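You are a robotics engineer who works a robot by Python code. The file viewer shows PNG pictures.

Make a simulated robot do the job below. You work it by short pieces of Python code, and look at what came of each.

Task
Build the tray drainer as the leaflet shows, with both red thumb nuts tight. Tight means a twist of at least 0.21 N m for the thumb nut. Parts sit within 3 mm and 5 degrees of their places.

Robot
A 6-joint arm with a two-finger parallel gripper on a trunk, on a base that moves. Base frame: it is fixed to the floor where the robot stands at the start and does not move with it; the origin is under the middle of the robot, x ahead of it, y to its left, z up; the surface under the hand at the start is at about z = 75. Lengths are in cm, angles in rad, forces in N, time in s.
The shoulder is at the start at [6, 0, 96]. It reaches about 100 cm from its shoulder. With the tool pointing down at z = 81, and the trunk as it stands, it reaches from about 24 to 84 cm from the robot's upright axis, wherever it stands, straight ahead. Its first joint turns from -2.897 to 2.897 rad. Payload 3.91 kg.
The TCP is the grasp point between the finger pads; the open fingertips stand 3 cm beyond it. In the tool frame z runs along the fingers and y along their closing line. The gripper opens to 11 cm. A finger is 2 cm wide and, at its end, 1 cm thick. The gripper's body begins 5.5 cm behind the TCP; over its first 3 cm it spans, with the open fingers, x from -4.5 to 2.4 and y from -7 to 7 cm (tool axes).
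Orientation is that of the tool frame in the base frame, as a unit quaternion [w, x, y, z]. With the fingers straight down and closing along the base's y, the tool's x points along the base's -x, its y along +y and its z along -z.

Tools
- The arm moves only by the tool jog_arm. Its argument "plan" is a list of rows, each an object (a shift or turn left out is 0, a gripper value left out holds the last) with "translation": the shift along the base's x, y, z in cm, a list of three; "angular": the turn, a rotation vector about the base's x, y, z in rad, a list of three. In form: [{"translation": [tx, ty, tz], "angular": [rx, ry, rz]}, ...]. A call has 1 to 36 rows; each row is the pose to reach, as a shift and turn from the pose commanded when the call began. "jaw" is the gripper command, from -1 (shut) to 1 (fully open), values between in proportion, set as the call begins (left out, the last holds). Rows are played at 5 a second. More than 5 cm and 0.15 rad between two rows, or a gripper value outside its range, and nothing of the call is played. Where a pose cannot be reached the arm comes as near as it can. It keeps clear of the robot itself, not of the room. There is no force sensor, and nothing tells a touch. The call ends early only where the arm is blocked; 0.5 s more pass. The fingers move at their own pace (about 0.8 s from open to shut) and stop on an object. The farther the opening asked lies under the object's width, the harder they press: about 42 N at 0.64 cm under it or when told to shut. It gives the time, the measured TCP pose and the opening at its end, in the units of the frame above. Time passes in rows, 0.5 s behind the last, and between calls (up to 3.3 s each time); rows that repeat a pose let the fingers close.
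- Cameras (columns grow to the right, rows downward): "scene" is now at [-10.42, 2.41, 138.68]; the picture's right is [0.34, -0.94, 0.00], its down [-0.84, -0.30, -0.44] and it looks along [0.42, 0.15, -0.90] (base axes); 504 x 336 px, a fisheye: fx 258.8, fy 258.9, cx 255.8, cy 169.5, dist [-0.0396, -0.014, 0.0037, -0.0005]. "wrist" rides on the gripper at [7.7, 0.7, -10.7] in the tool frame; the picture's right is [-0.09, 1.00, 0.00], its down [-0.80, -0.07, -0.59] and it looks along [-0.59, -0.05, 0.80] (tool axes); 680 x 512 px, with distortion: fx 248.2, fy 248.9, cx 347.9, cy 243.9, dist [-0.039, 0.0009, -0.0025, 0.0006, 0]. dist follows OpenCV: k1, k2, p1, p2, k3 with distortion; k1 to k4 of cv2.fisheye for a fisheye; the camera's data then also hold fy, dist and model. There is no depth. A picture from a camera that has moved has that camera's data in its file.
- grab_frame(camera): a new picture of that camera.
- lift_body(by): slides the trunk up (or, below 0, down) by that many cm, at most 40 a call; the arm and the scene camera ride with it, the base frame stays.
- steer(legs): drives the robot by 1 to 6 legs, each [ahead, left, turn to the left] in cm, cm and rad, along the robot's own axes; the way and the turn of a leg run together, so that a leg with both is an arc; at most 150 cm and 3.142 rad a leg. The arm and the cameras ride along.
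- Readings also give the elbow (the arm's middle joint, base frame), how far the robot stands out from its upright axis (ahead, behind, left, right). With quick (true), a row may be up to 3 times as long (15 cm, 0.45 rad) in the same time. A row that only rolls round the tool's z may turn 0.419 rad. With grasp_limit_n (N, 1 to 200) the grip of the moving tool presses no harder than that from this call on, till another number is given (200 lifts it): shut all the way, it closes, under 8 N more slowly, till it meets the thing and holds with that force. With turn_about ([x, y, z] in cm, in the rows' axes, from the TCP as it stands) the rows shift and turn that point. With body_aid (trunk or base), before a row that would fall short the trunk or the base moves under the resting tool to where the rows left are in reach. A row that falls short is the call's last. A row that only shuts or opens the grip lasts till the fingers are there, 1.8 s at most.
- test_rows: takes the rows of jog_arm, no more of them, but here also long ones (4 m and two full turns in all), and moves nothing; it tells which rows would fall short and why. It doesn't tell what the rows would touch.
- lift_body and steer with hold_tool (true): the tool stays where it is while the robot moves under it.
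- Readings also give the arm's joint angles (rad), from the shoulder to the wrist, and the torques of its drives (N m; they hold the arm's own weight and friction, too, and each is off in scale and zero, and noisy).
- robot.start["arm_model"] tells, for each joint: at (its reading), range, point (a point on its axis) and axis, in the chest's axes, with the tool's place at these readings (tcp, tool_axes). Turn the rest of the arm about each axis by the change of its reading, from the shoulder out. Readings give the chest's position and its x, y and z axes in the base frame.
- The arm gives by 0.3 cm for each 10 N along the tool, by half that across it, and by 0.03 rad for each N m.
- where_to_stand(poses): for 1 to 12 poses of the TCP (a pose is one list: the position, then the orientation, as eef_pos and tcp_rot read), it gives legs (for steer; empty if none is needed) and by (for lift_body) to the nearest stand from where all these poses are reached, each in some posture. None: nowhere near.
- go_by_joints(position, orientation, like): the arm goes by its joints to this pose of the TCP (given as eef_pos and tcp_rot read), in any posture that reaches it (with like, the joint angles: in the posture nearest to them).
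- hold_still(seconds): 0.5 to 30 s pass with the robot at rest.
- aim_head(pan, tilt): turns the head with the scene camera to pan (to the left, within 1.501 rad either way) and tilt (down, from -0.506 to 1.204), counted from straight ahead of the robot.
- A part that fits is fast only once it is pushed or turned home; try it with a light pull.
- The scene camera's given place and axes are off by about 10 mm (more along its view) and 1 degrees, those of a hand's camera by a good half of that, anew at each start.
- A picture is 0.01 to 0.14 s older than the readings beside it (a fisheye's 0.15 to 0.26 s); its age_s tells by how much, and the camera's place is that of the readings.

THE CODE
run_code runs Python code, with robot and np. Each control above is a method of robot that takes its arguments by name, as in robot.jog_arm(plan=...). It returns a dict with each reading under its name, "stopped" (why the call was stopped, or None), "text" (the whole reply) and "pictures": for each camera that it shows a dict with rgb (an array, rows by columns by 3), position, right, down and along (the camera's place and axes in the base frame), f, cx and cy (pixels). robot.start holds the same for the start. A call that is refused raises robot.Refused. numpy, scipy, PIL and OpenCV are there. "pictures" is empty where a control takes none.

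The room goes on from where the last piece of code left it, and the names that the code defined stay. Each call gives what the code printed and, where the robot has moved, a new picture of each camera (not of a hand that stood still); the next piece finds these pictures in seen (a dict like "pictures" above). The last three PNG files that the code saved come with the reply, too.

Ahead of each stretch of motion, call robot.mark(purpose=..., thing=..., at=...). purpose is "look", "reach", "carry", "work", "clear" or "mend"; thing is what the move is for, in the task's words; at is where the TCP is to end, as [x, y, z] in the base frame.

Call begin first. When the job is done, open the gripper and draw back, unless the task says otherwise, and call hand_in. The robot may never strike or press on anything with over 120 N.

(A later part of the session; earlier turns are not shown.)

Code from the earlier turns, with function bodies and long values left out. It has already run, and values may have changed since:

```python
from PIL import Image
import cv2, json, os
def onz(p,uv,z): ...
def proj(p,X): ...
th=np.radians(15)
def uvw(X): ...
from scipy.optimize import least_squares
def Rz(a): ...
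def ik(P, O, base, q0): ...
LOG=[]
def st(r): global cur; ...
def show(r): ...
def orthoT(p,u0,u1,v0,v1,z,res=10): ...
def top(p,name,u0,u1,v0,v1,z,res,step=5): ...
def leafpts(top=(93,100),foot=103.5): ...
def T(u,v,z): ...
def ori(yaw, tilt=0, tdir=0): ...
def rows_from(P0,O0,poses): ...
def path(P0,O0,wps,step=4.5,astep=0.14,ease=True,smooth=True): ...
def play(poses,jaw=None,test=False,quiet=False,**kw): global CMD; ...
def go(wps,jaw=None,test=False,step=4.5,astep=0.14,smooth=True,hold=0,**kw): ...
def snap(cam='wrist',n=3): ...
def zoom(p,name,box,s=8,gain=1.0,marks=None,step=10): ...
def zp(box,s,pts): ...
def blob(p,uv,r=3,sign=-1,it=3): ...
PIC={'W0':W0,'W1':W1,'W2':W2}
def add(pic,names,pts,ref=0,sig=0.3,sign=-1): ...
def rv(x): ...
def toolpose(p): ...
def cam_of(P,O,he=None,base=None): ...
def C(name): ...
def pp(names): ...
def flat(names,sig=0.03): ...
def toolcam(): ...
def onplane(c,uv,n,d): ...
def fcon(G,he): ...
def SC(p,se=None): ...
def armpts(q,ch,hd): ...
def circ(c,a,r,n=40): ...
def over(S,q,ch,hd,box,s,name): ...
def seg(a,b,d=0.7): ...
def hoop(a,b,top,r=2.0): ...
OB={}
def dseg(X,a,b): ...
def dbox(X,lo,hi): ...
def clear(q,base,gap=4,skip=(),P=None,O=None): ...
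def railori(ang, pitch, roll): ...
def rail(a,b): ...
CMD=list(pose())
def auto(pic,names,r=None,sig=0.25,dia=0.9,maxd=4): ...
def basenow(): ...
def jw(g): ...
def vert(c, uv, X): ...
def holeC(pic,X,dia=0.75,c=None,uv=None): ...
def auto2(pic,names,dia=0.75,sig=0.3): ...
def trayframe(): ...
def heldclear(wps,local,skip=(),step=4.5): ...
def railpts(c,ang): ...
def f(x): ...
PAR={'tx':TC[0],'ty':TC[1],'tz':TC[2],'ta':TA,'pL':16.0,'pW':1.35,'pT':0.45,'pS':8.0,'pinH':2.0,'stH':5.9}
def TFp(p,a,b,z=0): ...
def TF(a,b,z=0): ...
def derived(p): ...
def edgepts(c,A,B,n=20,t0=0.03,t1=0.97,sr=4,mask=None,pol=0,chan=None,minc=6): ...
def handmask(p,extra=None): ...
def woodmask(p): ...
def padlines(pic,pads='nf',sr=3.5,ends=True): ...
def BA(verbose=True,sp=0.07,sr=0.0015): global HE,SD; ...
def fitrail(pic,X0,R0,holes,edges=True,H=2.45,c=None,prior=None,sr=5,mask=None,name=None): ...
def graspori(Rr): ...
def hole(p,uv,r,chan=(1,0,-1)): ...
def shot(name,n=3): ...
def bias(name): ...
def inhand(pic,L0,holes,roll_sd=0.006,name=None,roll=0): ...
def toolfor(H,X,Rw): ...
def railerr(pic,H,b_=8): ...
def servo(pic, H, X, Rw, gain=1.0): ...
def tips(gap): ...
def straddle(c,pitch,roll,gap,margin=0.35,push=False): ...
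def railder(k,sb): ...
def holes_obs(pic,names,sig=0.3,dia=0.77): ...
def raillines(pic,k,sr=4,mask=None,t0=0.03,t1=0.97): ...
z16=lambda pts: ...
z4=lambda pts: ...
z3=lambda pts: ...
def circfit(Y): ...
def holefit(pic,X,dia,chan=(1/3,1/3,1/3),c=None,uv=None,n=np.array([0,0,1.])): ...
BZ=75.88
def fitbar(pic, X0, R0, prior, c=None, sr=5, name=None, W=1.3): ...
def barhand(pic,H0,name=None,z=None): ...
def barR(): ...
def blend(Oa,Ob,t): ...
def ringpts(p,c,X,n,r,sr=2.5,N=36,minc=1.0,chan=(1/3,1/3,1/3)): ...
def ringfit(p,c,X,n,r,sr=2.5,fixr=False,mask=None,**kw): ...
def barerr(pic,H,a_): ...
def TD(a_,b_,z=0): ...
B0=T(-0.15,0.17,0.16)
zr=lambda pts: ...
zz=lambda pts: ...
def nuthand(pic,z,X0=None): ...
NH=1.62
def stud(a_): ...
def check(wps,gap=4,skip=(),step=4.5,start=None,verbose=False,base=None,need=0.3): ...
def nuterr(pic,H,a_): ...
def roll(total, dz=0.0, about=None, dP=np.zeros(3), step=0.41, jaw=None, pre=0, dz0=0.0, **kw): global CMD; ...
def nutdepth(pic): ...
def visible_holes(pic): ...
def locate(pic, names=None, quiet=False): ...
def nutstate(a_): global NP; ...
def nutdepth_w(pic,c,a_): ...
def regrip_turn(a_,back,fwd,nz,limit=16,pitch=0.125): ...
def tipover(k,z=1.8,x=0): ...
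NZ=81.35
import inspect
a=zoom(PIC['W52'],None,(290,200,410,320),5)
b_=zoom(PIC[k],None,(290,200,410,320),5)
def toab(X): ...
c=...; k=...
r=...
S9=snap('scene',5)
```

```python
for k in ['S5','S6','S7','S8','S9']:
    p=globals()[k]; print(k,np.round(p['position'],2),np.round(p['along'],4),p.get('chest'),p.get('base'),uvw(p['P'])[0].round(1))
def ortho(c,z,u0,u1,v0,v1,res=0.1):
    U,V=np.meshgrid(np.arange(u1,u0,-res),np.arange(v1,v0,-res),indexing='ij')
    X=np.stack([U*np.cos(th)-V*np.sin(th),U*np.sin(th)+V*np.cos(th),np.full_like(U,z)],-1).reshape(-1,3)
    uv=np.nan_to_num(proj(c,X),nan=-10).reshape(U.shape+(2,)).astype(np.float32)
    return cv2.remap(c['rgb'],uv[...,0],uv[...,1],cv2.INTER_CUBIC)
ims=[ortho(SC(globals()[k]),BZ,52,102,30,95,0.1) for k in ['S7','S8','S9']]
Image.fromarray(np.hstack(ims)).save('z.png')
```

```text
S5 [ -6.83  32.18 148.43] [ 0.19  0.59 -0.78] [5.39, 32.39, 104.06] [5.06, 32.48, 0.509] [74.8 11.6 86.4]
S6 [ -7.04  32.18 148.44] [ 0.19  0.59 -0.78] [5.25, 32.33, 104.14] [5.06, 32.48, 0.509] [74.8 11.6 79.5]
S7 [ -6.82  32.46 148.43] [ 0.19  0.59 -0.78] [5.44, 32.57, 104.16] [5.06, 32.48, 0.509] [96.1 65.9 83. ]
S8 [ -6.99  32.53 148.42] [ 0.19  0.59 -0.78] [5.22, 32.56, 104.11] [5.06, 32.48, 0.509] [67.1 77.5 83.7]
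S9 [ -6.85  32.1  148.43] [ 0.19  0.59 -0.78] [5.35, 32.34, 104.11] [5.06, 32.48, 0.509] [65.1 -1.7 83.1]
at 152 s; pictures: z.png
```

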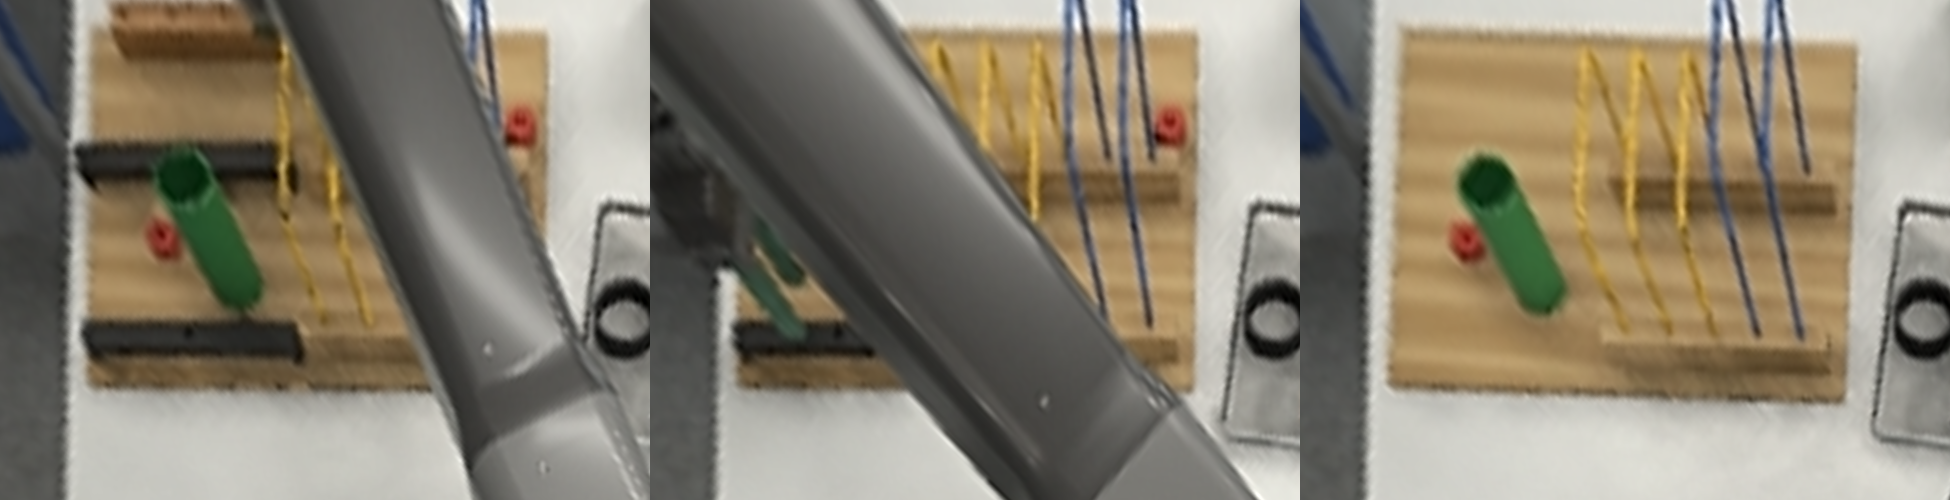

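```python
def boardedges(c,u0=63.5,u1=98.8,v0=40.3,v1=86.0,rot=0,sh=(0,0)):
    out={}
    def W(u,v):
        d=Rz(rot)@np.array([u-80,v-63,0]); return T(80+d[0]+sh[0],63+d[1]+sh[1],BZ)
    for nm,(A,B) in dict(near=((u0,v0+2),(u0,v1-2)),far=((u1,v0+2),(u1,v1-2)),left=((u0+2,v1),(u1-2,v1)),right=((u0+2,v0),(u1-2,v0))).items():
        e=edgepts(c,W(*A),W(*B),n=40,sr=2.5,chan=(1,0,-1),minc=6); Y=uvw(onz(c,e,BZ))
        i,j=(1,0) if nm in('near','far') else (0,1); m=63 if i==1 else 80
        s=least_squares(lambda x: x[0]+x[1]*(Y[:,i]-m)-Y[:,j],[np.median(Y[:,j]),0],loss='cauchy',f_scale=0.05); out[nm]=s.x.round(4).tolist()
    return out
for k in ['S5','S6']: print(k,boardedges(SC(globals()[k])))
print('S9',boardedges(SC(S9),rot=-0.035,sh=(-0.5,-0.5)))
```

```text
S5 {'near': [63.1437, 0.004], 'far': [99.4281, 0.0294], 'left': [86.2013, -0.016], 'right': [40.4932, -0.0102]}
S6 {'near': [63.1286, 0.0045], 'far': [99.506, 0.0275], 'left': [86.2365, -0.0143], 'right': [40.4465, -0.0088]}
S9 {'near': [62.5776, 0.0363], 'far': [98.436, 0.0333], 'left': [85.6672, -0.0376], 'right': [39.945, -0.0346]}
at 152 s; pictures: none, as the robot has not moved
```

```python
def bshift(X,rot=-0.028,sh=(-0.56,-0.53)):
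    X=np.array(X,float).reshape(-1,3); o=T(80,63,0); return (X-o)@Rz(rot).T+o+T(sh[0],sh[1],0)
print({k:(uvw(v[0]).min(0).round(1).tolist(),uvw(v[0]).max(0).round(1).tolist(),v[1]) for k,v in OB.items()})
```

```text
{'B1': ([67.0, 44.5, 78.8], [83.1, 44.7, 92.8], 0.3), 'B2': ([67.1, 48.7, 78.8], [83.2, 48.8, 92.8], 0.3), 'Y1': ([67.0, 52.9, 78.5], [83.0, 53.0, 87.7], 0.35), 'Y2': ([67.1, 57.2, 78.5], [83.1, 57.3, 87.7], 0.35), 'Y3': ([67.1, 61.4, 78.5], [83.1, 61.5, 87.7], 0.35), 'cup': ([71.1, 68.6, 77.9], [76.3, 73.8, 85.5], 0.0), 'stand': ([86.0, -12.0, 75.5], [103.5, 29.0, 100.5], 0.3), 'studs': ([65.1, -1.7, 75.1], [68.9, 27.1, 81.5], 0.4), 'rail1': ([71.3, -4.3, 76.0], [78.6, 27.8, 78.5], 0), 'rail2': ([55.4, -2.1, 76.0], [62.7, 30.0, 78.4], 0), 'bar1': ([54.5, -4.3, 77.5], [75.5, 1.1, 79.7], 0), 'bar2': ([58.4, 24.4, 77.5], [79.4, 29.8, 79.7], 0), 'rack': ([65.6, 42.0, 78.6], [84.5, 64.0, 78.6], 0)}
at 152 s; pictures: none, as the robot has not moved
```

```python
for k in ['B1','B2','Y1','Y2','Y3','cup','rack']: OB[k]=(bshift(OB[k][0]),OB[k][1])
NB=bshift(T(77.35,78.10,77.52))[0]; print(uvw(NB))
y0=2.85-2*np.pi; yB=1.08
P0=CMD[0].copy(); u0=uvw(P0)[0]
wps=[(T(u0[0],u0[1],87.0),ori(y0+0.1),3.5),(T(66,10,94),ori(y0+1.0)),(T(69.5,36,99.5),ori(y0+2.3)),(T(73,58,98.5),ori(y0+3.4)),(T(76.5,75,91),ori(yB-0.25)),(NB+[0,0,6.3]-B0,ori(yB),3.5)]
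check(wps,gap=4.2,skip=('studs',),need=0.3)
ps=path(CMD[0],CMD[1],wps); q=np.array(cur['joint angles'])
for P,O in ps[::2]:
    q,e=ik(P,O,basenow(),q); print(uvw(P)[0].round(1),q[6].round(2),clear(q,basenow(),4.2,('studs',),P,O)[:2])
print(clear(ik(NB+[0,0,1.8],ori(yB),basenow(),q)[0],basenow(),4.2,(),NB+[0,0,1.8],ori(yB)))
```

```text
[[77.21 77.64 77.52]]
35 rows; ik err 0.00 min elbow 0.51 q end [-0.51  1.34  0.    0.51 -0.    1.29 -0.32] worst (2.5, 'bar1', 'fing') at [65.18 -1.74 85.07]
[65.2 -1.7 85.1] 2.88 [(2.5, 'bar1', 'fing'), (6.1, 'rail1', 'fing')]
[65.2 -0.9 89.2] 2.65 [(6.5, 'bar1', 'fing'), (9.2, 'rail1', 'fing')]
[65.4  2.5 91.4] 2.44 [(8.8, 'bar1', 'fing'), (10.8, 'rail2', 'fing')]
[65.7  7.2 93.1] 2.25 [(11.1, 'bar1', 'fing'), (12.0, 'rail2', 'fing')]
[66.2 11.7 94.6] 2.06 [(13.4, 'rail2', 'fing'), (13.6, 'rail1', 'fing')]
[66.8 16.7 96.2] 1.89 [(14.9, 'rail2', 'fing'), (15.1, 'rail1', 'fing')]
[67.5 22.3 97.7] 1.73 [(15.2, 'bar2', 'fing'), (16.4, 'rail2', 'fing')]
[68.3 28.1 98.8] 1.58 [(15.0, 'B1', 'fing'), (16.1, 'bar2', 'fing')]
[69.2 33.9 99.4] 1.42 [(8.7, 'B1', 'fing'), (12.7, 'B2', 'fing')]
[70.  39.4 99.5] 1.25 [(3.9, 'B1', 'fing'), (6.9, 'B2', 'fing')]
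[70.8 44.8 99.3] 1.07 [(3.2, 'B2', 'fing'), (3.3, 'B1', 'fing')]
[71.7 50.3 99.1] 0.88 [(3.0, 'B2', 'fing'), (3.7, 'B1', 'fing')]
[72.6 55.7 98.7] 0.68 [(4.3, 'B2', 'fing'), (7.6, 'Y1', 'fing')]
[73.6 61.3 98. ] 0.48 [(7.0, 'Y2', 'fing'), (7.1, 'Y3', 'fing')]
[74.8 67.5 96. ] 0.27 [(5.7, 'Y3', 'fing'), (7.6, 'cup', 'fing')]
[76.  72.8 93.1] 0.05 [(4.6, 'cup', 'fing'), (8.4, 'Y3', 'fing')]
[76.8 76.1 88.9] -0.17 [(3.0, 'cup', 'fing'), (9.0, 'cup', 'body')]
[77.4 77.5 83.7] -0.32 [(4.3, 'cup', 'fing'), (4.6, 'cup', 'body')]
[(2.8, 'cup', 'body'), (3.1, 'cup', 'neck'), (3.3, 'cup', 'cam')]
at 152 s; pictures: none, as the robot has not moved
```

```python
robot.mark(purpose='clear',thing='right red thumb nut',at=[float(x) for x in CMD[0]])
play([tuple(CMD)],jaw=jw(4.2))
robot.mark(purpose='reach',thing='second red thumb nut',at=[float(x) for x in NB+[0,0,1.8]])
if cur['finger_gap']>3.6:
    go(wps)
    shot('W54'); NP=55; c=C('W54')
    zoom(PIC['W54'],'z.png',(290,110,410,230),8,marks=proj(c,[NB]))
```

```text
t 152.4 stopped None TCP uvw [65.14 -1.69 83.09] rot(err from down, table axes) [2.842, 0.006, 0.002] gap 4.22
   q [0.756, 0.99, 0.0, 1.333, 0.0, 0.82, 2.934] tau [-0.57, -22.79, 0.26, -4.85, -0.45, -0.11, -0.04] base [13.29 30.06] 0.509 chest z 104.11
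   meas-cmd uvw [-0.03  0.05  0.17]
t 160.6 stopped None TCP uvw [77.14 77.7  83.67] rot(err from down, table axes) [1.084, 0.003, -0.003] gap 4.22
   q [-0.515, 1.328, 0.0, 0.525, 0.0, 1.288, -0.319] tau [-0.09, -30.38, 0.2, -7.21, -0.61, -0.02, -0.06] base [13.29 30.06] 0.509 chest z 104.06
   meas-cmd uvw [-0.22  0.23  0.01]
at 161 s; pictures: scene, wrist, z.png
```

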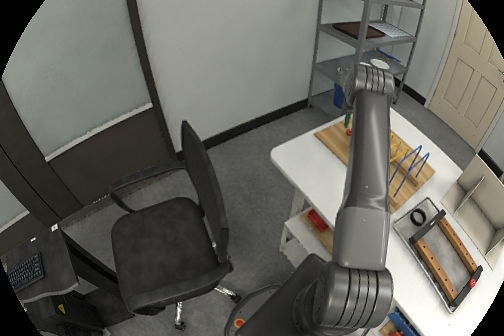

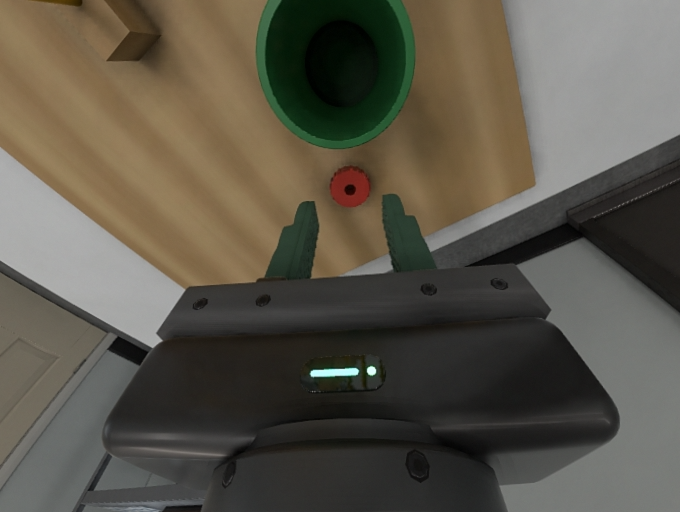

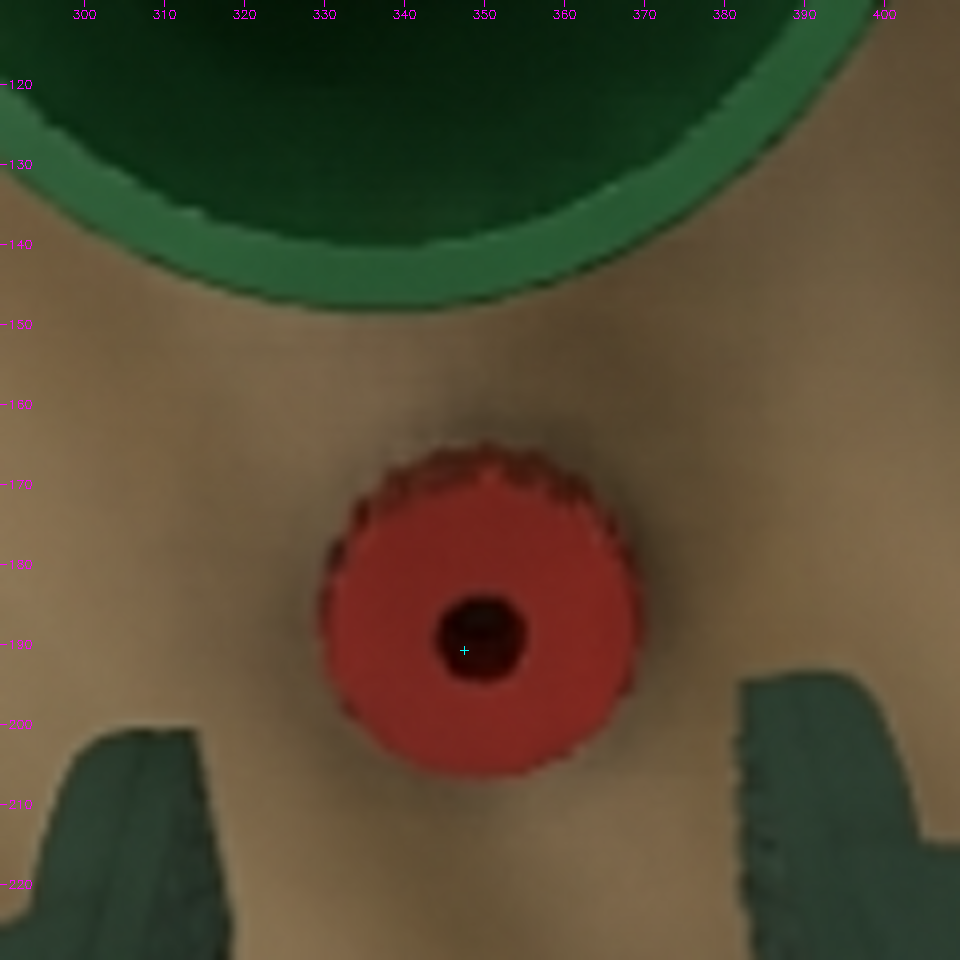

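```python
c=C('W54'); uv,d,X=holefit('W54',NB,0.88,(1,0,0),c=c,uv=(349.6,189.3)); Xo,ro,u=ringfit(PIC['W54'],c,X,np.array([0,0,1.]),1.47,3,chan=(1,-0.5,-0.5))
print(uvw(X),d,uvw(Xo),ro); b,_=bias('W54'); print('nut in tool',(X-c['P'])@c['O'])
CUP=bshift(T(73.67,71.23,85.5))[0]
print(uvw(onz(c,[(256,48),(415,48),(337,148.5),(337,140)],85.5)), uvw(CUP))
NB=X.copy()
bb=0.5*(b+B0)
Pg=NB+[0,0,1.8]-bb
go([(Pg,ori(yB),2.5)])
shot('W55'); NP=56; c=C('W55'); b,_=bias('W55')
uv,d,X=holefit('W55',NB,0.88,(1,0,0),c=c); print('nut in tool',(X-c['P'])@c['O'],d, uvw(X))
```

```text
[[77.02 77.63 77.52]] 0.8744086570675547 [[77.   77.6  77.52]] 1.503762253945237
W54 true-cmd uvw [-0.21  0.24  0.06] rot [-0.0032, 0.0013, 0.0025]
nut in tool [0.11 0.08 6.2 ]
[[74.96 69.08 85.5 ]
 [70.82 71.84 85.5 ]
 [74.61 73.02 85.5 ]
 [74.44 72.76 85.5 ]] [[73.34 70.87 85.5 ]]
t 161.3 stopped None TCP uvw [77.04 77.63 79.23] rot(err from down, table axes) [1.084, 0.003, -0.003] gap 4.22
   q [-0.515, 1.391, 0.0, 0.524, 0.0, 1.229, -0.319] tau [-0.22, -29.06, -0.09, -7.14, -0.6, 0.0, -0.14] base [13.3  30.06] 0.509 chest z 104.06
   meas-cmd uvw [-0.16  0.2   0.02]
W55 true-cmd uvw [-0.12  0.19 -0.01] rot [-0.0044, 0.0021, 0.0027]
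nut in tool [-0.01  0.02  1.68] 0.8640954924203282 [[77.06 77.62 77.52]]
at 161 s; pictures: scene, wrist
```

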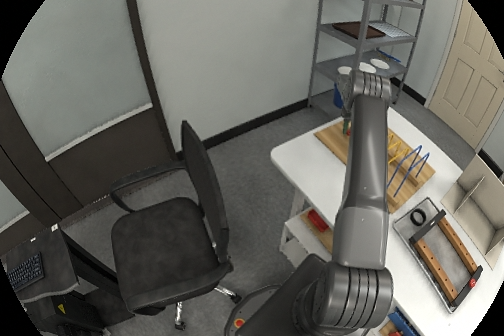

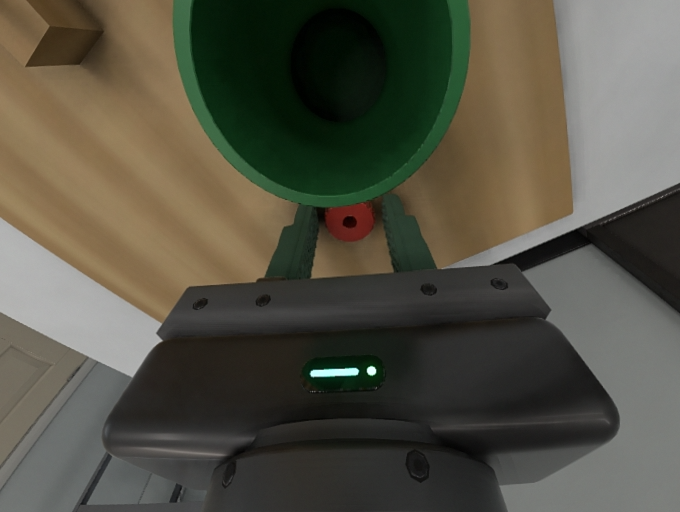

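```python
play([tuple(CMD)]*3,jaw=-1,grasp_limit_n=200)
shot('W56'); NP=57
tc=toolcam(); uv,d,HN=holefit('W56',np.array([0,0,1.7]),0.88,(1,0,0),c=dict(tc,rgb=PIC['W56']['rgb']),n=np.array([0,0,-1.])); print(HN,d,'NH',NH)
Xs=stud(14.5); print(uvw(Xs))
q,e=ik(Xs+[0,0,4.2],ori(2.9),basenow(),[0,1,0,1.3,0,.8,-2.8]); print(q,e)
yS=2.9+(q[6]+2.87); print('yaw',yS)
for y in np.arange(yS,yS-5.8,-0.6):
    P=Xs+[0,0,1.3]; q,e=ik(P,ori(y),basenow(),q); print(round(y,2),q[6].round(2),clear(q,basenow(),4.2,('studs','bar2'),P,ori(y)))
Ph,Oh=Xs+[0,0,0.9+NH]-ori(yS)@HN-B0,ori(yS)
n0=uvw(CMD[0])[0]
wps=[(T(n0[0]+0.2,n0[1]+0.4,87),ori(yB+0.05),3.5),(T(76.3,74.5,94.5),ori(yB+0.35)),(T(74,59,98.8),ori(yB+0.85)),(T(71,41,98.8),ori(yB+1.35)),(T(69.2,29.5,93.5),ori(yS-0.12)),(Ph,Oh,3.5)]
check(wps,gap=3,skip=('studs',),need=1.5)
```

```text
t 162.5 stopped None TCP uvw [77.03 77.59 79.19] rot(err from down, table axes) [1.082, 0.004, -0.006] gap 2.84
   q [-0.515, 1.393, 0.0, 0.522, -0.002, 1.232, -0.319] tau [-0.16, -29.72, 0.06, -7.21, -0.67, 0.08, -0.08] base [13.29 30.06] 0.509 chest z 104.06
   meas-cmd uvw [-0.17  0.16 -0.02]
[0.  0.  1.7] 0.8520446503718274 NH 1.62
[[68.92 27.12 81.72]]
[ 0.2   0.85  0.    1.55 -0.    0.74 -2.86] 3.041361986339694e-14
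yaw 2.9144793279184285
2.91 -2.87 [(5.4, 'rail2', 'fing'), (5.6, 'rail1', 'fing'), (9.7, 'B1', 'wrist')]
2.31 -2.27 [(3.8, 'rail1', 'fing'), (3.8, 'rail2', 'fing'), (9.7, 'B1', 'wrist')]
1.71 -1.67 [(3.2, 'rail1', 'fing'), (3.2, 'rail2', 'fing'), (9.7, 'B1', 'wrist')]
1.11 -1.07 [(3.2, 'rail1', 'fing'), (3.2, 'rail2', 'fing'), (9.7, 'B1', 'wrist')]
0.51 -0.47 [(3.9, 'rail1', 'fing'), (3.9, 'rail2', 'fing'), (9.7, 'B1', 'wrist')]
-0.09 0.13 [(5.6, 'rail1', 'fing'), (5.6, 'rail2', 'fing'), (9.7, 'B1', 'wrist')]
-0.69 0.73 [(4.1, 'rail2', 'fing'), (4.2, 'rail1', 'fing'), (8.7, 'B1', 'cam')]
-1.29 1.33 [(3.2, 'rail1', 'fing'), (3.2, 'rail2', 'fing'), (6.0, 'B1', 'cam')]
-1.89 1.93 [(3.2, 'rail1', 'fing'), (3.2, 'rail2', 'fing'), (6.4, 'B1', 'cam')]
-2.49 2.53 [(3.6, 'rail1', 'fing'), (3.6, 'rail2', 'fing'), (8.8, 'B1', 'cam')]
19 rows; ik err 0.00 min elbow 0.48 q end [ 0.21  0.85  0.    1.55 -0.    0.74 -2.87] worst (2.7, 'B1', 'fing') at [71.72 45.33 98.8 ]
at 163 s; pictures: scene, wrist
```

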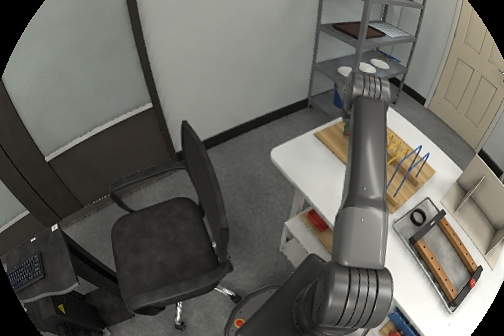

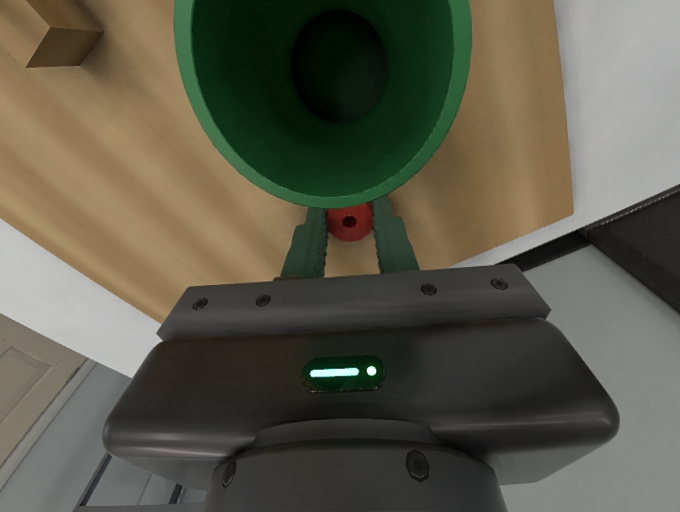

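```python
wps=[(T(n0[0]+0.1,n0[1]+0.3,87),ori(yB+0.05),3.5),(T(75.3,74.5,94.5),ori(yB+0.35)),(T(73,59,99.5),ori(yB+0.85)),(T(70.5,40,99.3),ori(yB+1.35)),(T(69.2,29.0,93.5),ori(yS-0.12)),(Ph,Oh,3.5)]
check(wps,gap=3,skip=('studs',),need=1.5)
robot.mark(purpose='carry',thing='second red thumb nut',at=[float(x) for x in Ph])
go(wps)
shot('W57'); NP=58; c=locate('W57'); b,_=bias('W57'); HN=nuthand('W57',1.7); Y=nuterr('W57',HN,14.5)
zoom(PIC['W57'],'z.png',(290,150,410,270),8,marks=proj(c,[Xs]));
```

```text
20 rows; ik err 0.00 min elbow 0.49 q end [ 0.21  0.85  0.    1.55 -0.    0.74 -2.87] worst (2.9, 'cup', 'body') at [77.25 77.59 80.96]
t 167.6 stopped None TCP uvw [68.86 27.14 85.83] rot(err from down, table axes) [2.918, 0.0, -0.002] gap 2.84
   q [0.201, 0.843, 0.0, 1.562, -0.007, 0.737, -2.866] tau [-0.95, -19.61, -0.01, -4.55, -0.44, 0.08, -0.03] base [13.29 30.06] 0.509 chest z 104.06
   meas-cmd uvw [-0.21  0.2   0.05]
W57 located by 6 holes, rms 0.06 dp [-0.11  0.02  0.03]
W57 true-cmd uvw [-0.16  0.24  0.09] rot [-0.0033, -0.0003, 0.0018]
W57 nut hole in tool [-0.013, 0.033, 1.7] dia 0.89 rim [0.005, 0.033, 1.7] r 1.50
 nut foot along 0.028 across -0.030 over stud top 0.83; nut top z 84.17; tilt [0.0003, -0.0033]
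at 168 s; pictures: scene, wrist, z.png
```

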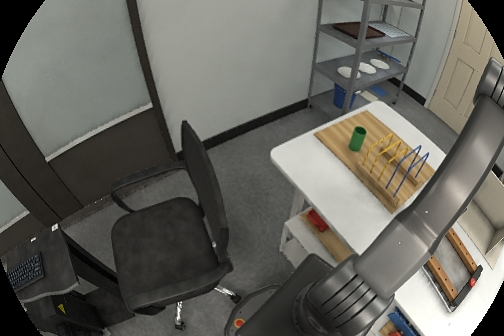

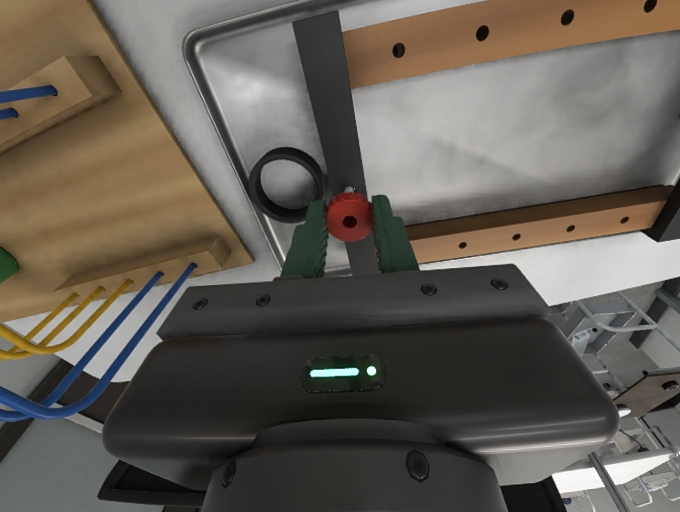

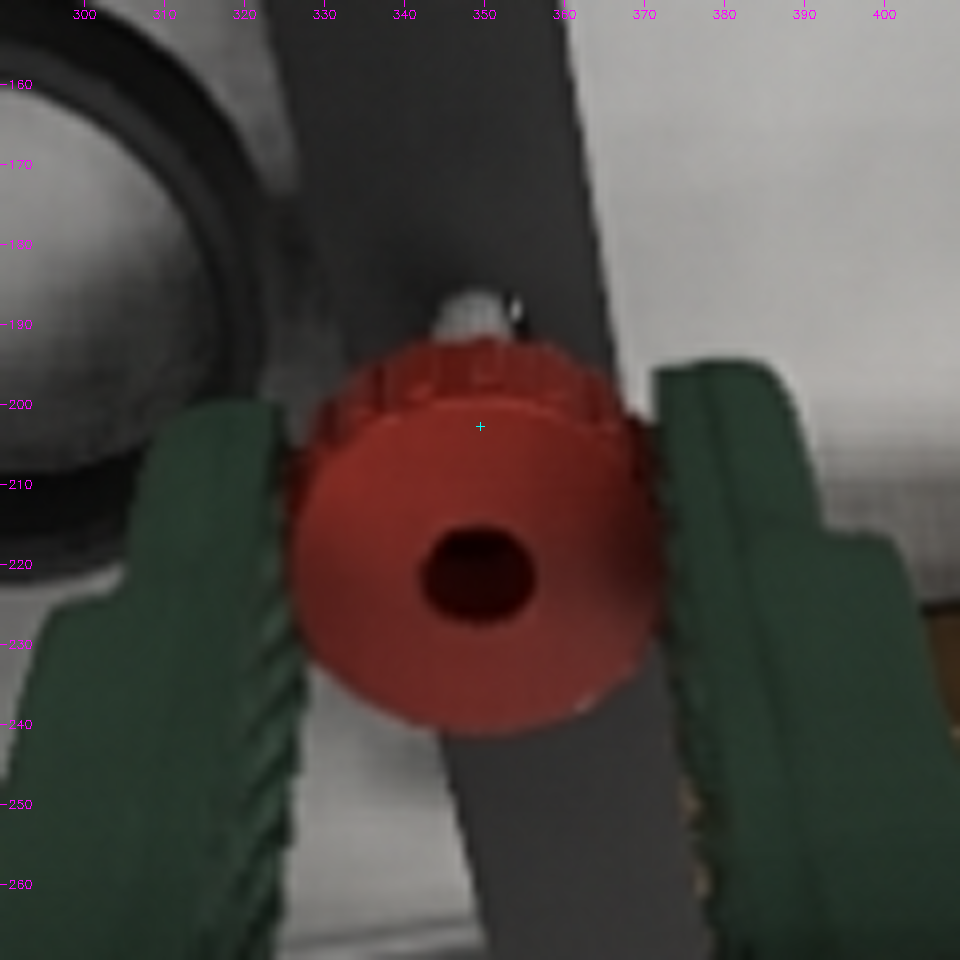

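```python
robot.mark(purpose='carry',thing='second red thumb nut',at=[float(x) for x in Xs+[0,0,1.7]])
d=-0.5*np.r_[Y[:2],0]
go([(CMD[0]+d+[0,0,-1.45],CMD[1],0.6)])
shot('W58'); NP=59; c=locate('W58'); b,_=bias('W58'); HN2=nuthand('W58',1.7); Y=nuterr('W58',HN2,14.5)
zoom(PIC['W58'],'z.png',(290,150,410,270),8,marks=proj(c,[Xs]));
```

```text
t 168.8 stopped None TCP uvw [68.93 26.98 84.46] rot(err from down, table axes) [2.918, 0.0, -0.002] gap 2.84
   q [0.202, 0.873, 0.0, 1.559, -0.005, 0.71, -2.869] tau [-0.35, -20.35, 0.01, -4.77, -0.54, -0.11, -0.04] base [13.29 30.06] 0.509 chest z 104.06
   meas-cmd uvw [-0.15  0.05  0.13]
W58 located by 7 holes, rms 0.06 dp [ 0.05  0.09 -0.03]
W58 true-cmd uvw [-0.1   0.21  0.14] rot [-0.0021, 0.0007, 0.0019]
W58 nut hole in tool [-0.013, 0.032, 1.7] dia 0.89 rim [-0.002, 0.027, 1.7] r 1.50
 nut foot along -0.002 across 0.039 over stud top -0.57; nut top z 82.77; tilt [-0.0007, -0.0021]
at 169 s; pictures: scene, wrist, z.png
```

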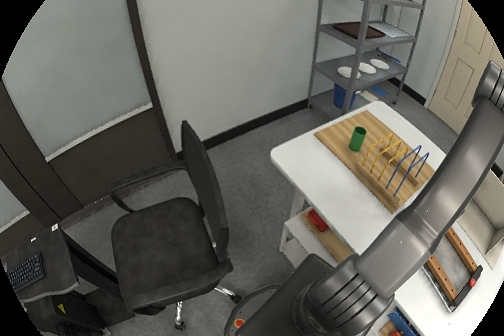

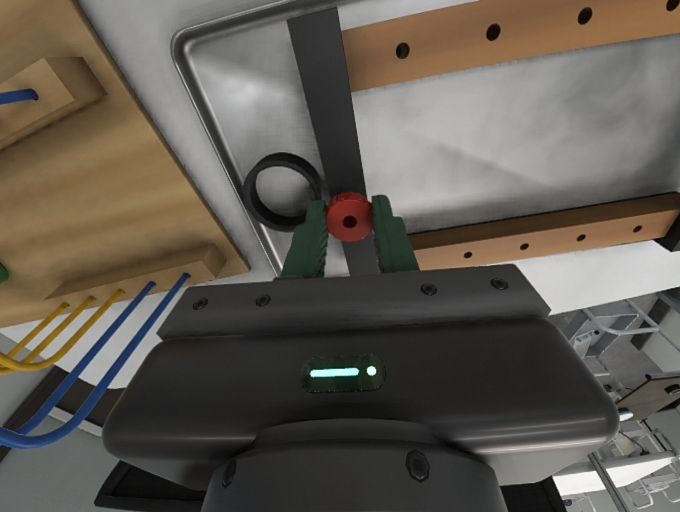

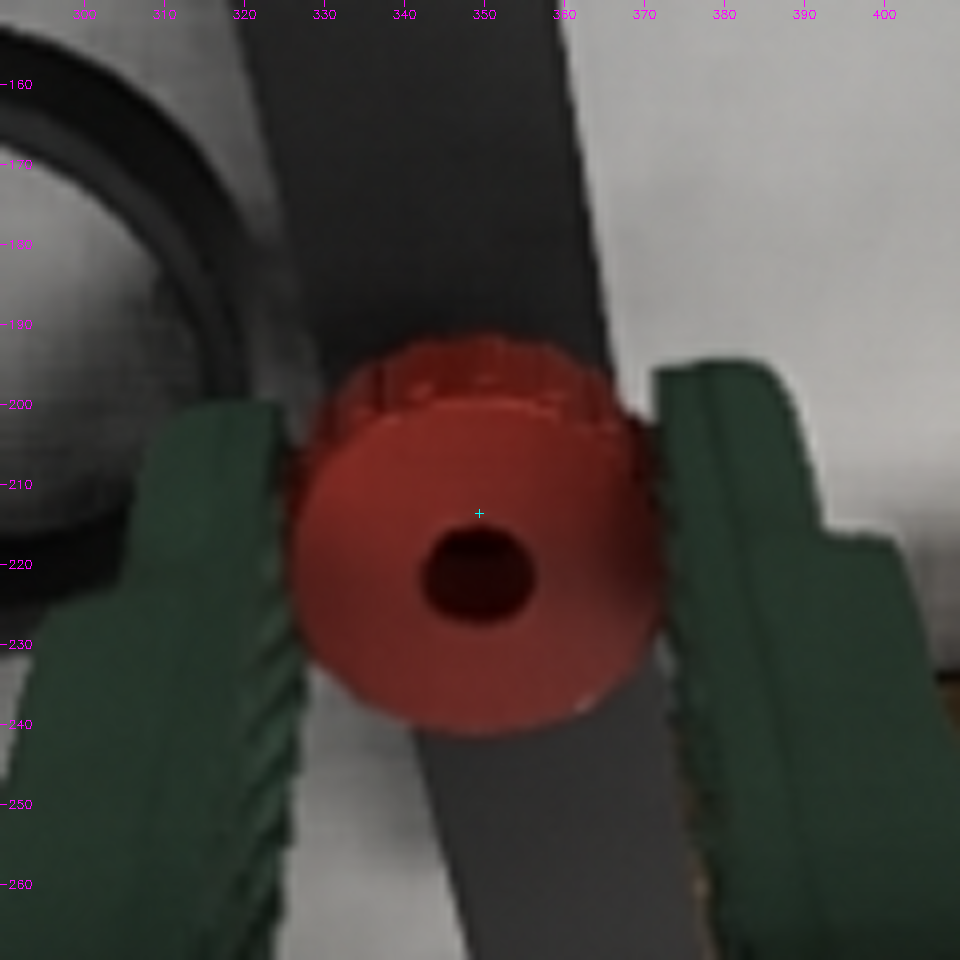

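```python
robot.mark(purpose='work',thing='second red thumb nut',at=[float(x) for x in Xs+[0,0,1.6]])
go([(CMD[0]+[0,0,-1.25],CMD[1],0.6)])
shot('W59'); NP=60; c=locate('W59'); b,_=bias('W59'); HN2=nuthand('W59',1.7); Y=nuterr('W59',HN2,14.5)
a=zoom(PIC['W59'],None,(310,180,390,260),8,marks=proj(c,[Xs]))
ok=abs(Y[2]+1.6)<0.2 and np.linalg.norm(HN2-HN)<0.08
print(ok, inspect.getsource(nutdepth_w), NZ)
Image.fromarray(a).save('z.png')
if ok:
    r=roll(-5.7,dz=-0.125*5.7/2/np.pi,about=CMD[1]@HN2,jaw=-1,grasp_limit_n=16)
    NZ=81.7; k,c,b,X=nutstate(14.5)
    b_=zoom(PIC[k],None,(310,180,390,260),8,marks=proj(c,[Xs])); Image.fromarray(np.hstack([a,b_])).save('z.png')
```

```text
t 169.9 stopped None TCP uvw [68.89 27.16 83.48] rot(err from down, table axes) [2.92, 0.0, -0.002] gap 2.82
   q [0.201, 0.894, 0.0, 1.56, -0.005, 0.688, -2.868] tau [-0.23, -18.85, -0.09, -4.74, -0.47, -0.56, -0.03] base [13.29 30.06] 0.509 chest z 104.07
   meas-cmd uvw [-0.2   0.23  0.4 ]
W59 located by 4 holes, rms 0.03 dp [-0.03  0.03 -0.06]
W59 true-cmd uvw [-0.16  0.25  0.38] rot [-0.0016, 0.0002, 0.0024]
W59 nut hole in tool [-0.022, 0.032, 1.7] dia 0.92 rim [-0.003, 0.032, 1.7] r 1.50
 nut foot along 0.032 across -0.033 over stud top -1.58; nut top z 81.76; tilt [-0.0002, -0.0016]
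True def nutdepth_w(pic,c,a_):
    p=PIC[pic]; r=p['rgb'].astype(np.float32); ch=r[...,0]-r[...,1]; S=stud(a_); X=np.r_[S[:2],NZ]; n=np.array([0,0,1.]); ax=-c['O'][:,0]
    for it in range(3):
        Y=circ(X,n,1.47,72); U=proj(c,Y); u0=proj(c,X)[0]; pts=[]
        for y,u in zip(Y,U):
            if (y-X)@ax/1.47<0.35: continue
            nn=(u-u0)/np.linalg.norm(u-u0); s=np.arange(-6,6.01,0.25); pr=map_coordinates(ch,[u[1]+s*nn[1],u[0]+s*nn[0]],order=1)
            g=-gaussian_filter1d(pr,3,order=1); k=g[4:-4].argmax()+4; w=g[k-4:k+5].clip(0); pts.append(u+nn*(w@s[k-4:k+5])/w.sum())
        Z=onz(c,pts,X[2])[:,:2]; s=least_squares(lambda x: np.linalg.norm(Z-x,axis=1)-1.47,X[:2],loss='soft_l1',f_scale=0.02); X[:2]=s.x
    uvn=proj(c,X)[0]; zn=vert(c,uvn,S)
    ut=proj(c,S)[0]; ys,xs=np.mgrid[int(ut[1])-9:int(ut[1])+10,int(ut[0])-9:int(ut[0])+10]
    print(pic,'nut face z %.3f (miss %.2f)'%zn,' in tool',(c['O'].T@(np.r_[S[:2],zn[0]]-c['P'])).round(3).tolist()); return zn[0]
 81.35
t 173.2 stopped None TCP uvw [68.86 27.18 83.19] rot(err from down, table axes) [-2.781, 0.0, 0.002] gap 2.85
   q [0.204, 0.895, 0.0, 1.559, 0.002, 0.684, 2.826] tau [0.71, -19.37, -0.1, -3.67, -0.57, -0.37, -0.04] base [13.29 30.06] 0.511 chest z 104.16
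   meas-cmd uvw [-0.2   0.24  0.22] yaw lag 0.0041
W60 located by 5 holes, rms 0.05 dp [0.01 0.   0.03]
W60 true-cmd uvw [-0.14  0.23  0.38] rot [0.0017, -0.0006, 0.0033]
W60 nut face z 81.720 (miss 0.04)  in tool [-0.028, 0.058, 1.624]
at 173 s; pictures: scene, wrist, z.png
```

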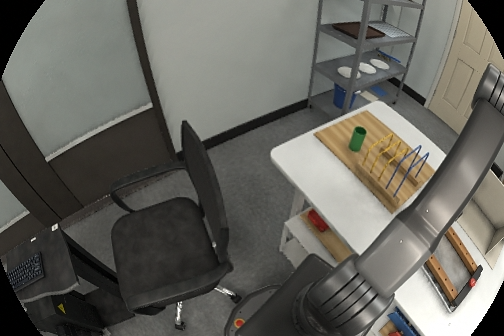

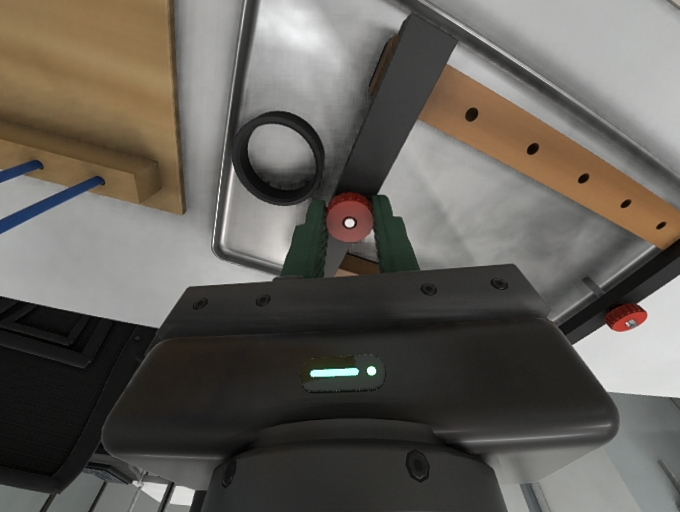

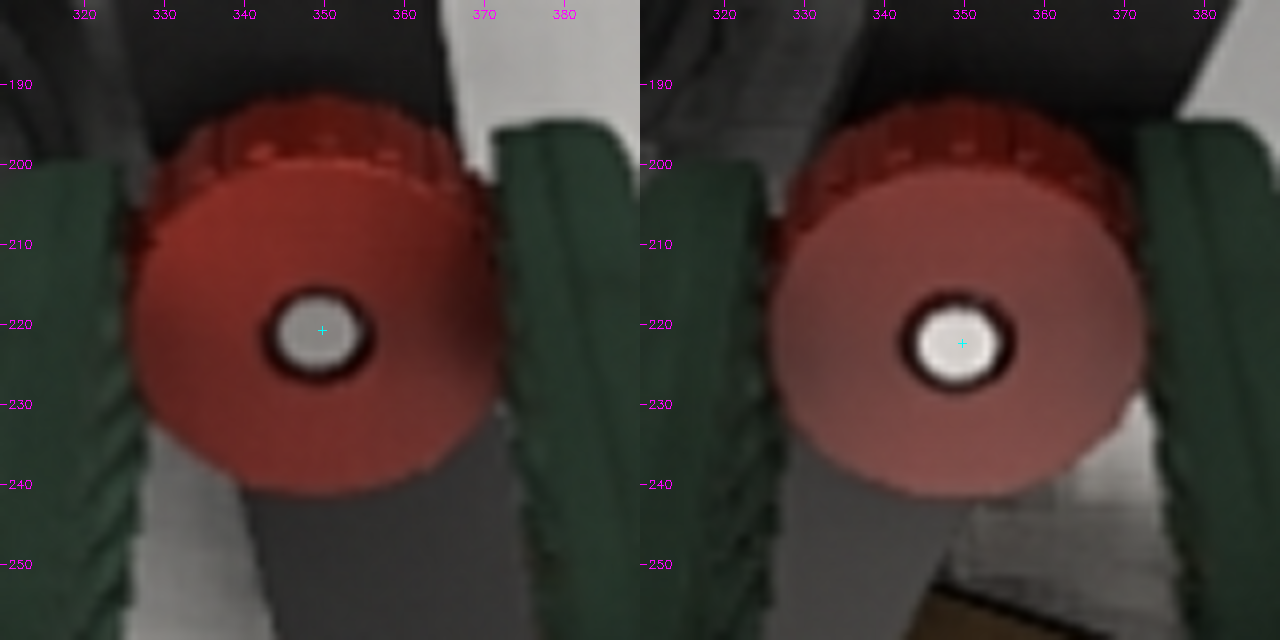

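```python
ks=['W42','W43','W44','W45','W46','W47','W48','W49','W59','W60']
ims=[]
for k in ks:
    im=zoom(PIC[k],None,(320,190,380,250),6); cv2.putText(im,k+' q7=%.2f'%PIC[k]['q'][6],(40,350),0,0.7,(0,255,255),2); ims.append(im)
Image.fromarray(np.vstack([np.hstack(ims[:5]),np.hstack(ims[5:])])).save('z.png')
for i in range(40,57): r=LOG[i]; print(i,r['time_s'],r['eef_pos'][2],r['joint angles'][6],r['finger_gap'],r['joint torques'][6])
```

```text
40 105.6 84.5 -2.878 2.8 -0.06
41 106.8 83.55 -2.873 2.8 -0.06
42 107.7 83.37 -2.875 2.8 -0.05
43 110.9 83.2 2.817 2.86 -0.09
44 114.6 83.52 -2.875 3.73 -0.06
45 118.1 83.44 0.117 2.87 -0.04
46 119.9 83.39 2.817 2.87 -0.11
47 124.0 83.31 -2.882 3.78 -0.09
48 128.5 83.2 2.822 2.91 0.0
49 132.6 83.22 -2.88 3.78 -0.01
50 137.5 83.12 2.819 2.92 -0.06
51 141.4 83.15 -2.88 3.72 -0.14
52 145.8 83.0 0.419 2.89 -0.02
53 147.0 82.99 1.522 2.93 -0.12
54 148.2 82.99 1.915 2.93 0.08
55 149.1 82.99 2.417 2.93 0.0
56 150.2 82.97 2.655 2.87 0.15
at 173 s; pictures: z.png
```

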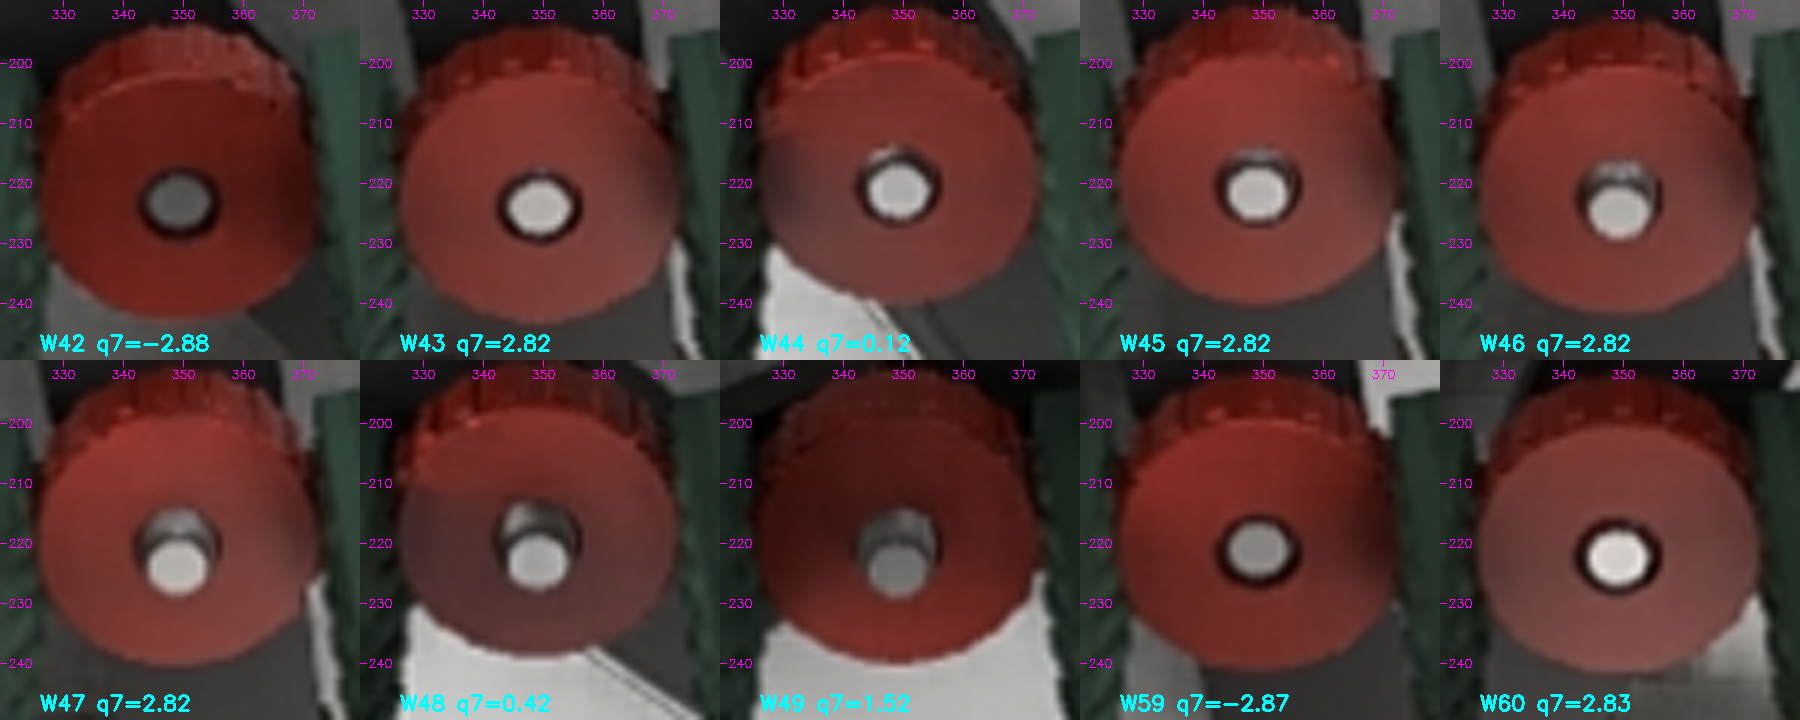

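```python
for k in ['W42','W43','W45','W46','W47','W48','W59','W60']:
    try: tipover(k,1.7)
    except Exception as e: print(k,e)
BN=T(-0.15,0.21,0.13)
regrip_turn(14.5,5.7,5.7,81.70-0.12,limit=14)
NZ=81.6; k,c,b,X=nutstate(14.5); tipover(k,1.7)
a=zoom(PIC[k],None,(310,180,390,260),8,marks=proj(c,[Xs])); Image.fromarray(a).save('z.png')
```

```text
W42 nut centre [-0.181, 0.032, 1.7] tip px [349.33 223.17] tip over face -0.091
W43 nut centre [-0.201, 0.013, 1.7] tip px [349.44 224.09] tip over face -0.014
W45 nut centre [0.051, 0.031, 1.7] tip px [349.19 221.73] tip over face 0.120
W46 nut centre [-0.093, 0.023, 1.7] tip px [349.51 224.89] tip over face 0.254
W47 nut centre [0.032, 0.014, 1.7] tip px [349.14 224.12] tip over face 0.364
W48 nut centre [0.142, 0.048, 1.7] tip px [348.72 222.55] tip over face 0.360
W59 nut centre [-0.047, 0.035, 1.7] tip px [349.23 221.12] tip over face -0.115
W60 nut centre [-0.079, 0.01, 1.7] tip px [349.15 222.57] tip over face 0.003
t 176.8 stopped None TCP uvw [69.03 27.13 83.42] rot(err from down, table axes) [2.918, -0.001, -0.004] gap 3.73
   q [0.202, 0.895, 0.0, 1.56, -0.007, 0.684, -2.869] tau [0.02, -20.57, 0.17, -3.97, -0.45, -0.12, -0.07] base [13.29 30.06] 0.509 chest z 104.06
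   meas-cmd uvw [-0.04  0.22  0.17] yaw lag 0.0033
t 181.5 stopped None TCP uvw [68.97 27.26 83.28] rot(err from down, table axes) [-2.788, -0.004, 0.0] gap 2.88
   q [0.202, 0.894, 0.0, 1.562, 0.0, 0.679, 2.831] tau [1.69, -19.47, -0.01, -2.23, -0.57, 0.46, -0.02] base [13.31 30.07] 0.509 chest z 104.06
   meas-cmd uvw [-0.1   0.35  0.14] yaw lag -0.0022
W61 located by 5 holes, rms 0.05 dp [-0.01 -0.02 -0.03]
W61 true-cmd uvw [-0.1   0.29  0.16] rot [0.0002, -0.004, -0.0003]
W61 nut face z 81.589 (miss 0.04)  in tool [-0.081, 0.059, 1.705]
W61 nut centre [-0.078, 0.009, 1.7] tip px [349.29 223.54] tip over face 0.120
at 181 s; pictures: scene, wrist, z.png
```

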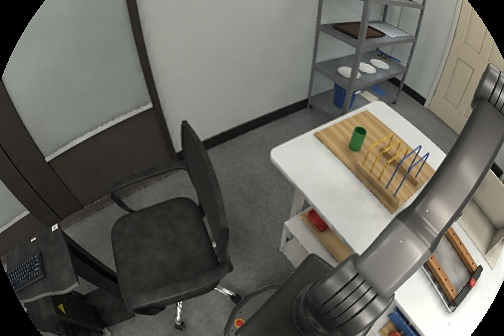

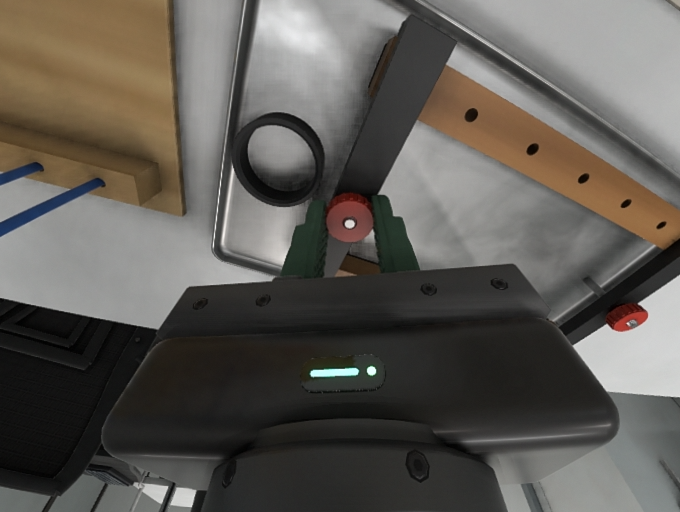

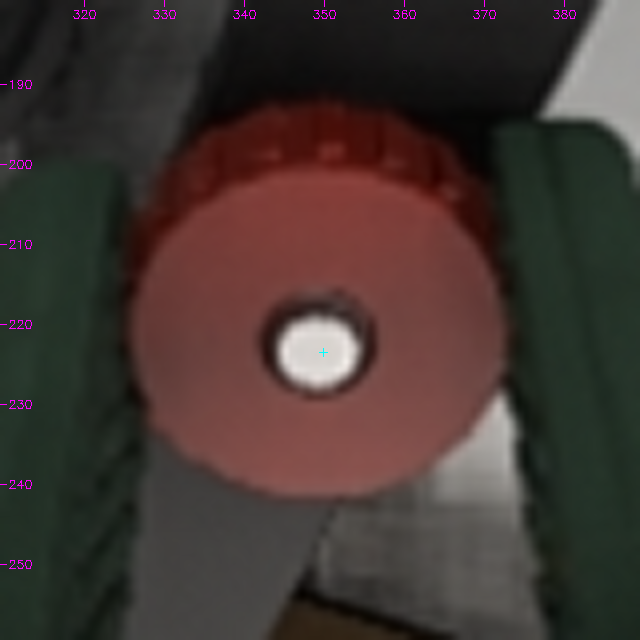

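```python
BN=T(-0.10,0.24,0.15)
regrip_turn(14.5,5.7,5.7,81.59-0.05,limit=12)
NZ=81.48; k,c,b,X=nutstate(14.5); tipover(k,1.75)
regrip_turn(14.5,5.7,5.7,81.47-0.02,limit=8)
NZ=81.37; k,c,b,X=nutstate(14.5); tipover(k,1.75)
Image.fromarray(np.hstack([zoom(PIC[k_],None,(310,180,390,260),8) for k_ in ('W62','W63')])).save('z.png')
```

```text
t 185.5 stopped None TCP uvw [68.73 27.09 83.32] rot(err from down, table axes) [2.916, -0.001, -0.002] gap 3.75
   q [0.202, 0.89, 0.0, 1.567, -0.005, 0.681, -2.868] tau [-1.16, -19.23, -0.06, -4.33, -0.37, 0.05, -0.11] base [13.29 30.06] 0.509 chest z 104.06
   meas-cmd uvw [-0.29  0.22  0.13] yaw lag 0.0013
t 190.2 stopped None TCP uvw [68.85 27.14 83.19] rot(err from down, table axes) [-2.788, 0.002, -0.004] gap 2.86
   q [0.204, 0.895, 0.0, 1.564, -0.002, 0.681, 2.833] tau [1.75, -20.72, -0.2, -4.1, -0.72, -0.02, -0.05] base [13.3  30.07] 0.511 chest z 104.06
   meas-cmd uvw [-0.17  0.27  0.11] yaw lag -0.0022
W62 located by 5 holes, rms 0.07 dp [ 0.01 -0.01  0.  ]
W62 true-cmd uvw [-0.21  0.25  0.13] rot [-0.003, 0.0012, -0.002]
W62 nut face z 81.429 (miss 0.03)  in tool [0.101, 0.043, 1.773]
W62 nut centre [0.117, 0.01, 1.75] tip px [349.05 221.56] tip over face 0.257
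t 194.3 stopped None TCP uvw [68.89 27.07 83.24] rot(err from down, table axes) [2.92, -0.001, -0.004] gap 3.77
   q [0.202, 0.895, 0.0, 1.566, -0.009, 0.679, -2.869] tau [-0.78, -21.23, -0.26, -3.41, -0.34, -0.01, -0.09] base [13.29 30.06] 0.509 chest z 104.06
   meas-cmd uvw [-0.13  0.2   0.14] yaw lag 0.0053
t 199.3 stopped None TCP uvw [68.89 27.19 83.09] rot(err from down, table axes) [-2.792, -0.004, -0.004] gap 2.91
   q [0.202, 0.895, 0.0, 1.567, -0.003, 0.674, 2.838] tau [2.25, -20.14, -0.27, -2.66, -0.69, 0.79, -0.08] base [13.29 30.06] 0.509 chest z 104.06
   meas-cmd uvw [-0.13  0.31  0.1 ] yaw lag -0.0066
W63 located by 5 holes, rms 0.06 dp [-0.05 -0.07  0.01]
W63 true-cmd uvw [-0.15  0.28  0.14] rot [-0.0025, -0.0038, -0.0061]
W63 nut face z 81.321 (miss 0.03)  in tool [0.03, 0.044, 1.808]
W63 nut centre [0.063, 0.011, 1.75] tip px [349.09 223.29] tip over face 0.370
at 199 s; pictures: scene, wrist, z.png
```

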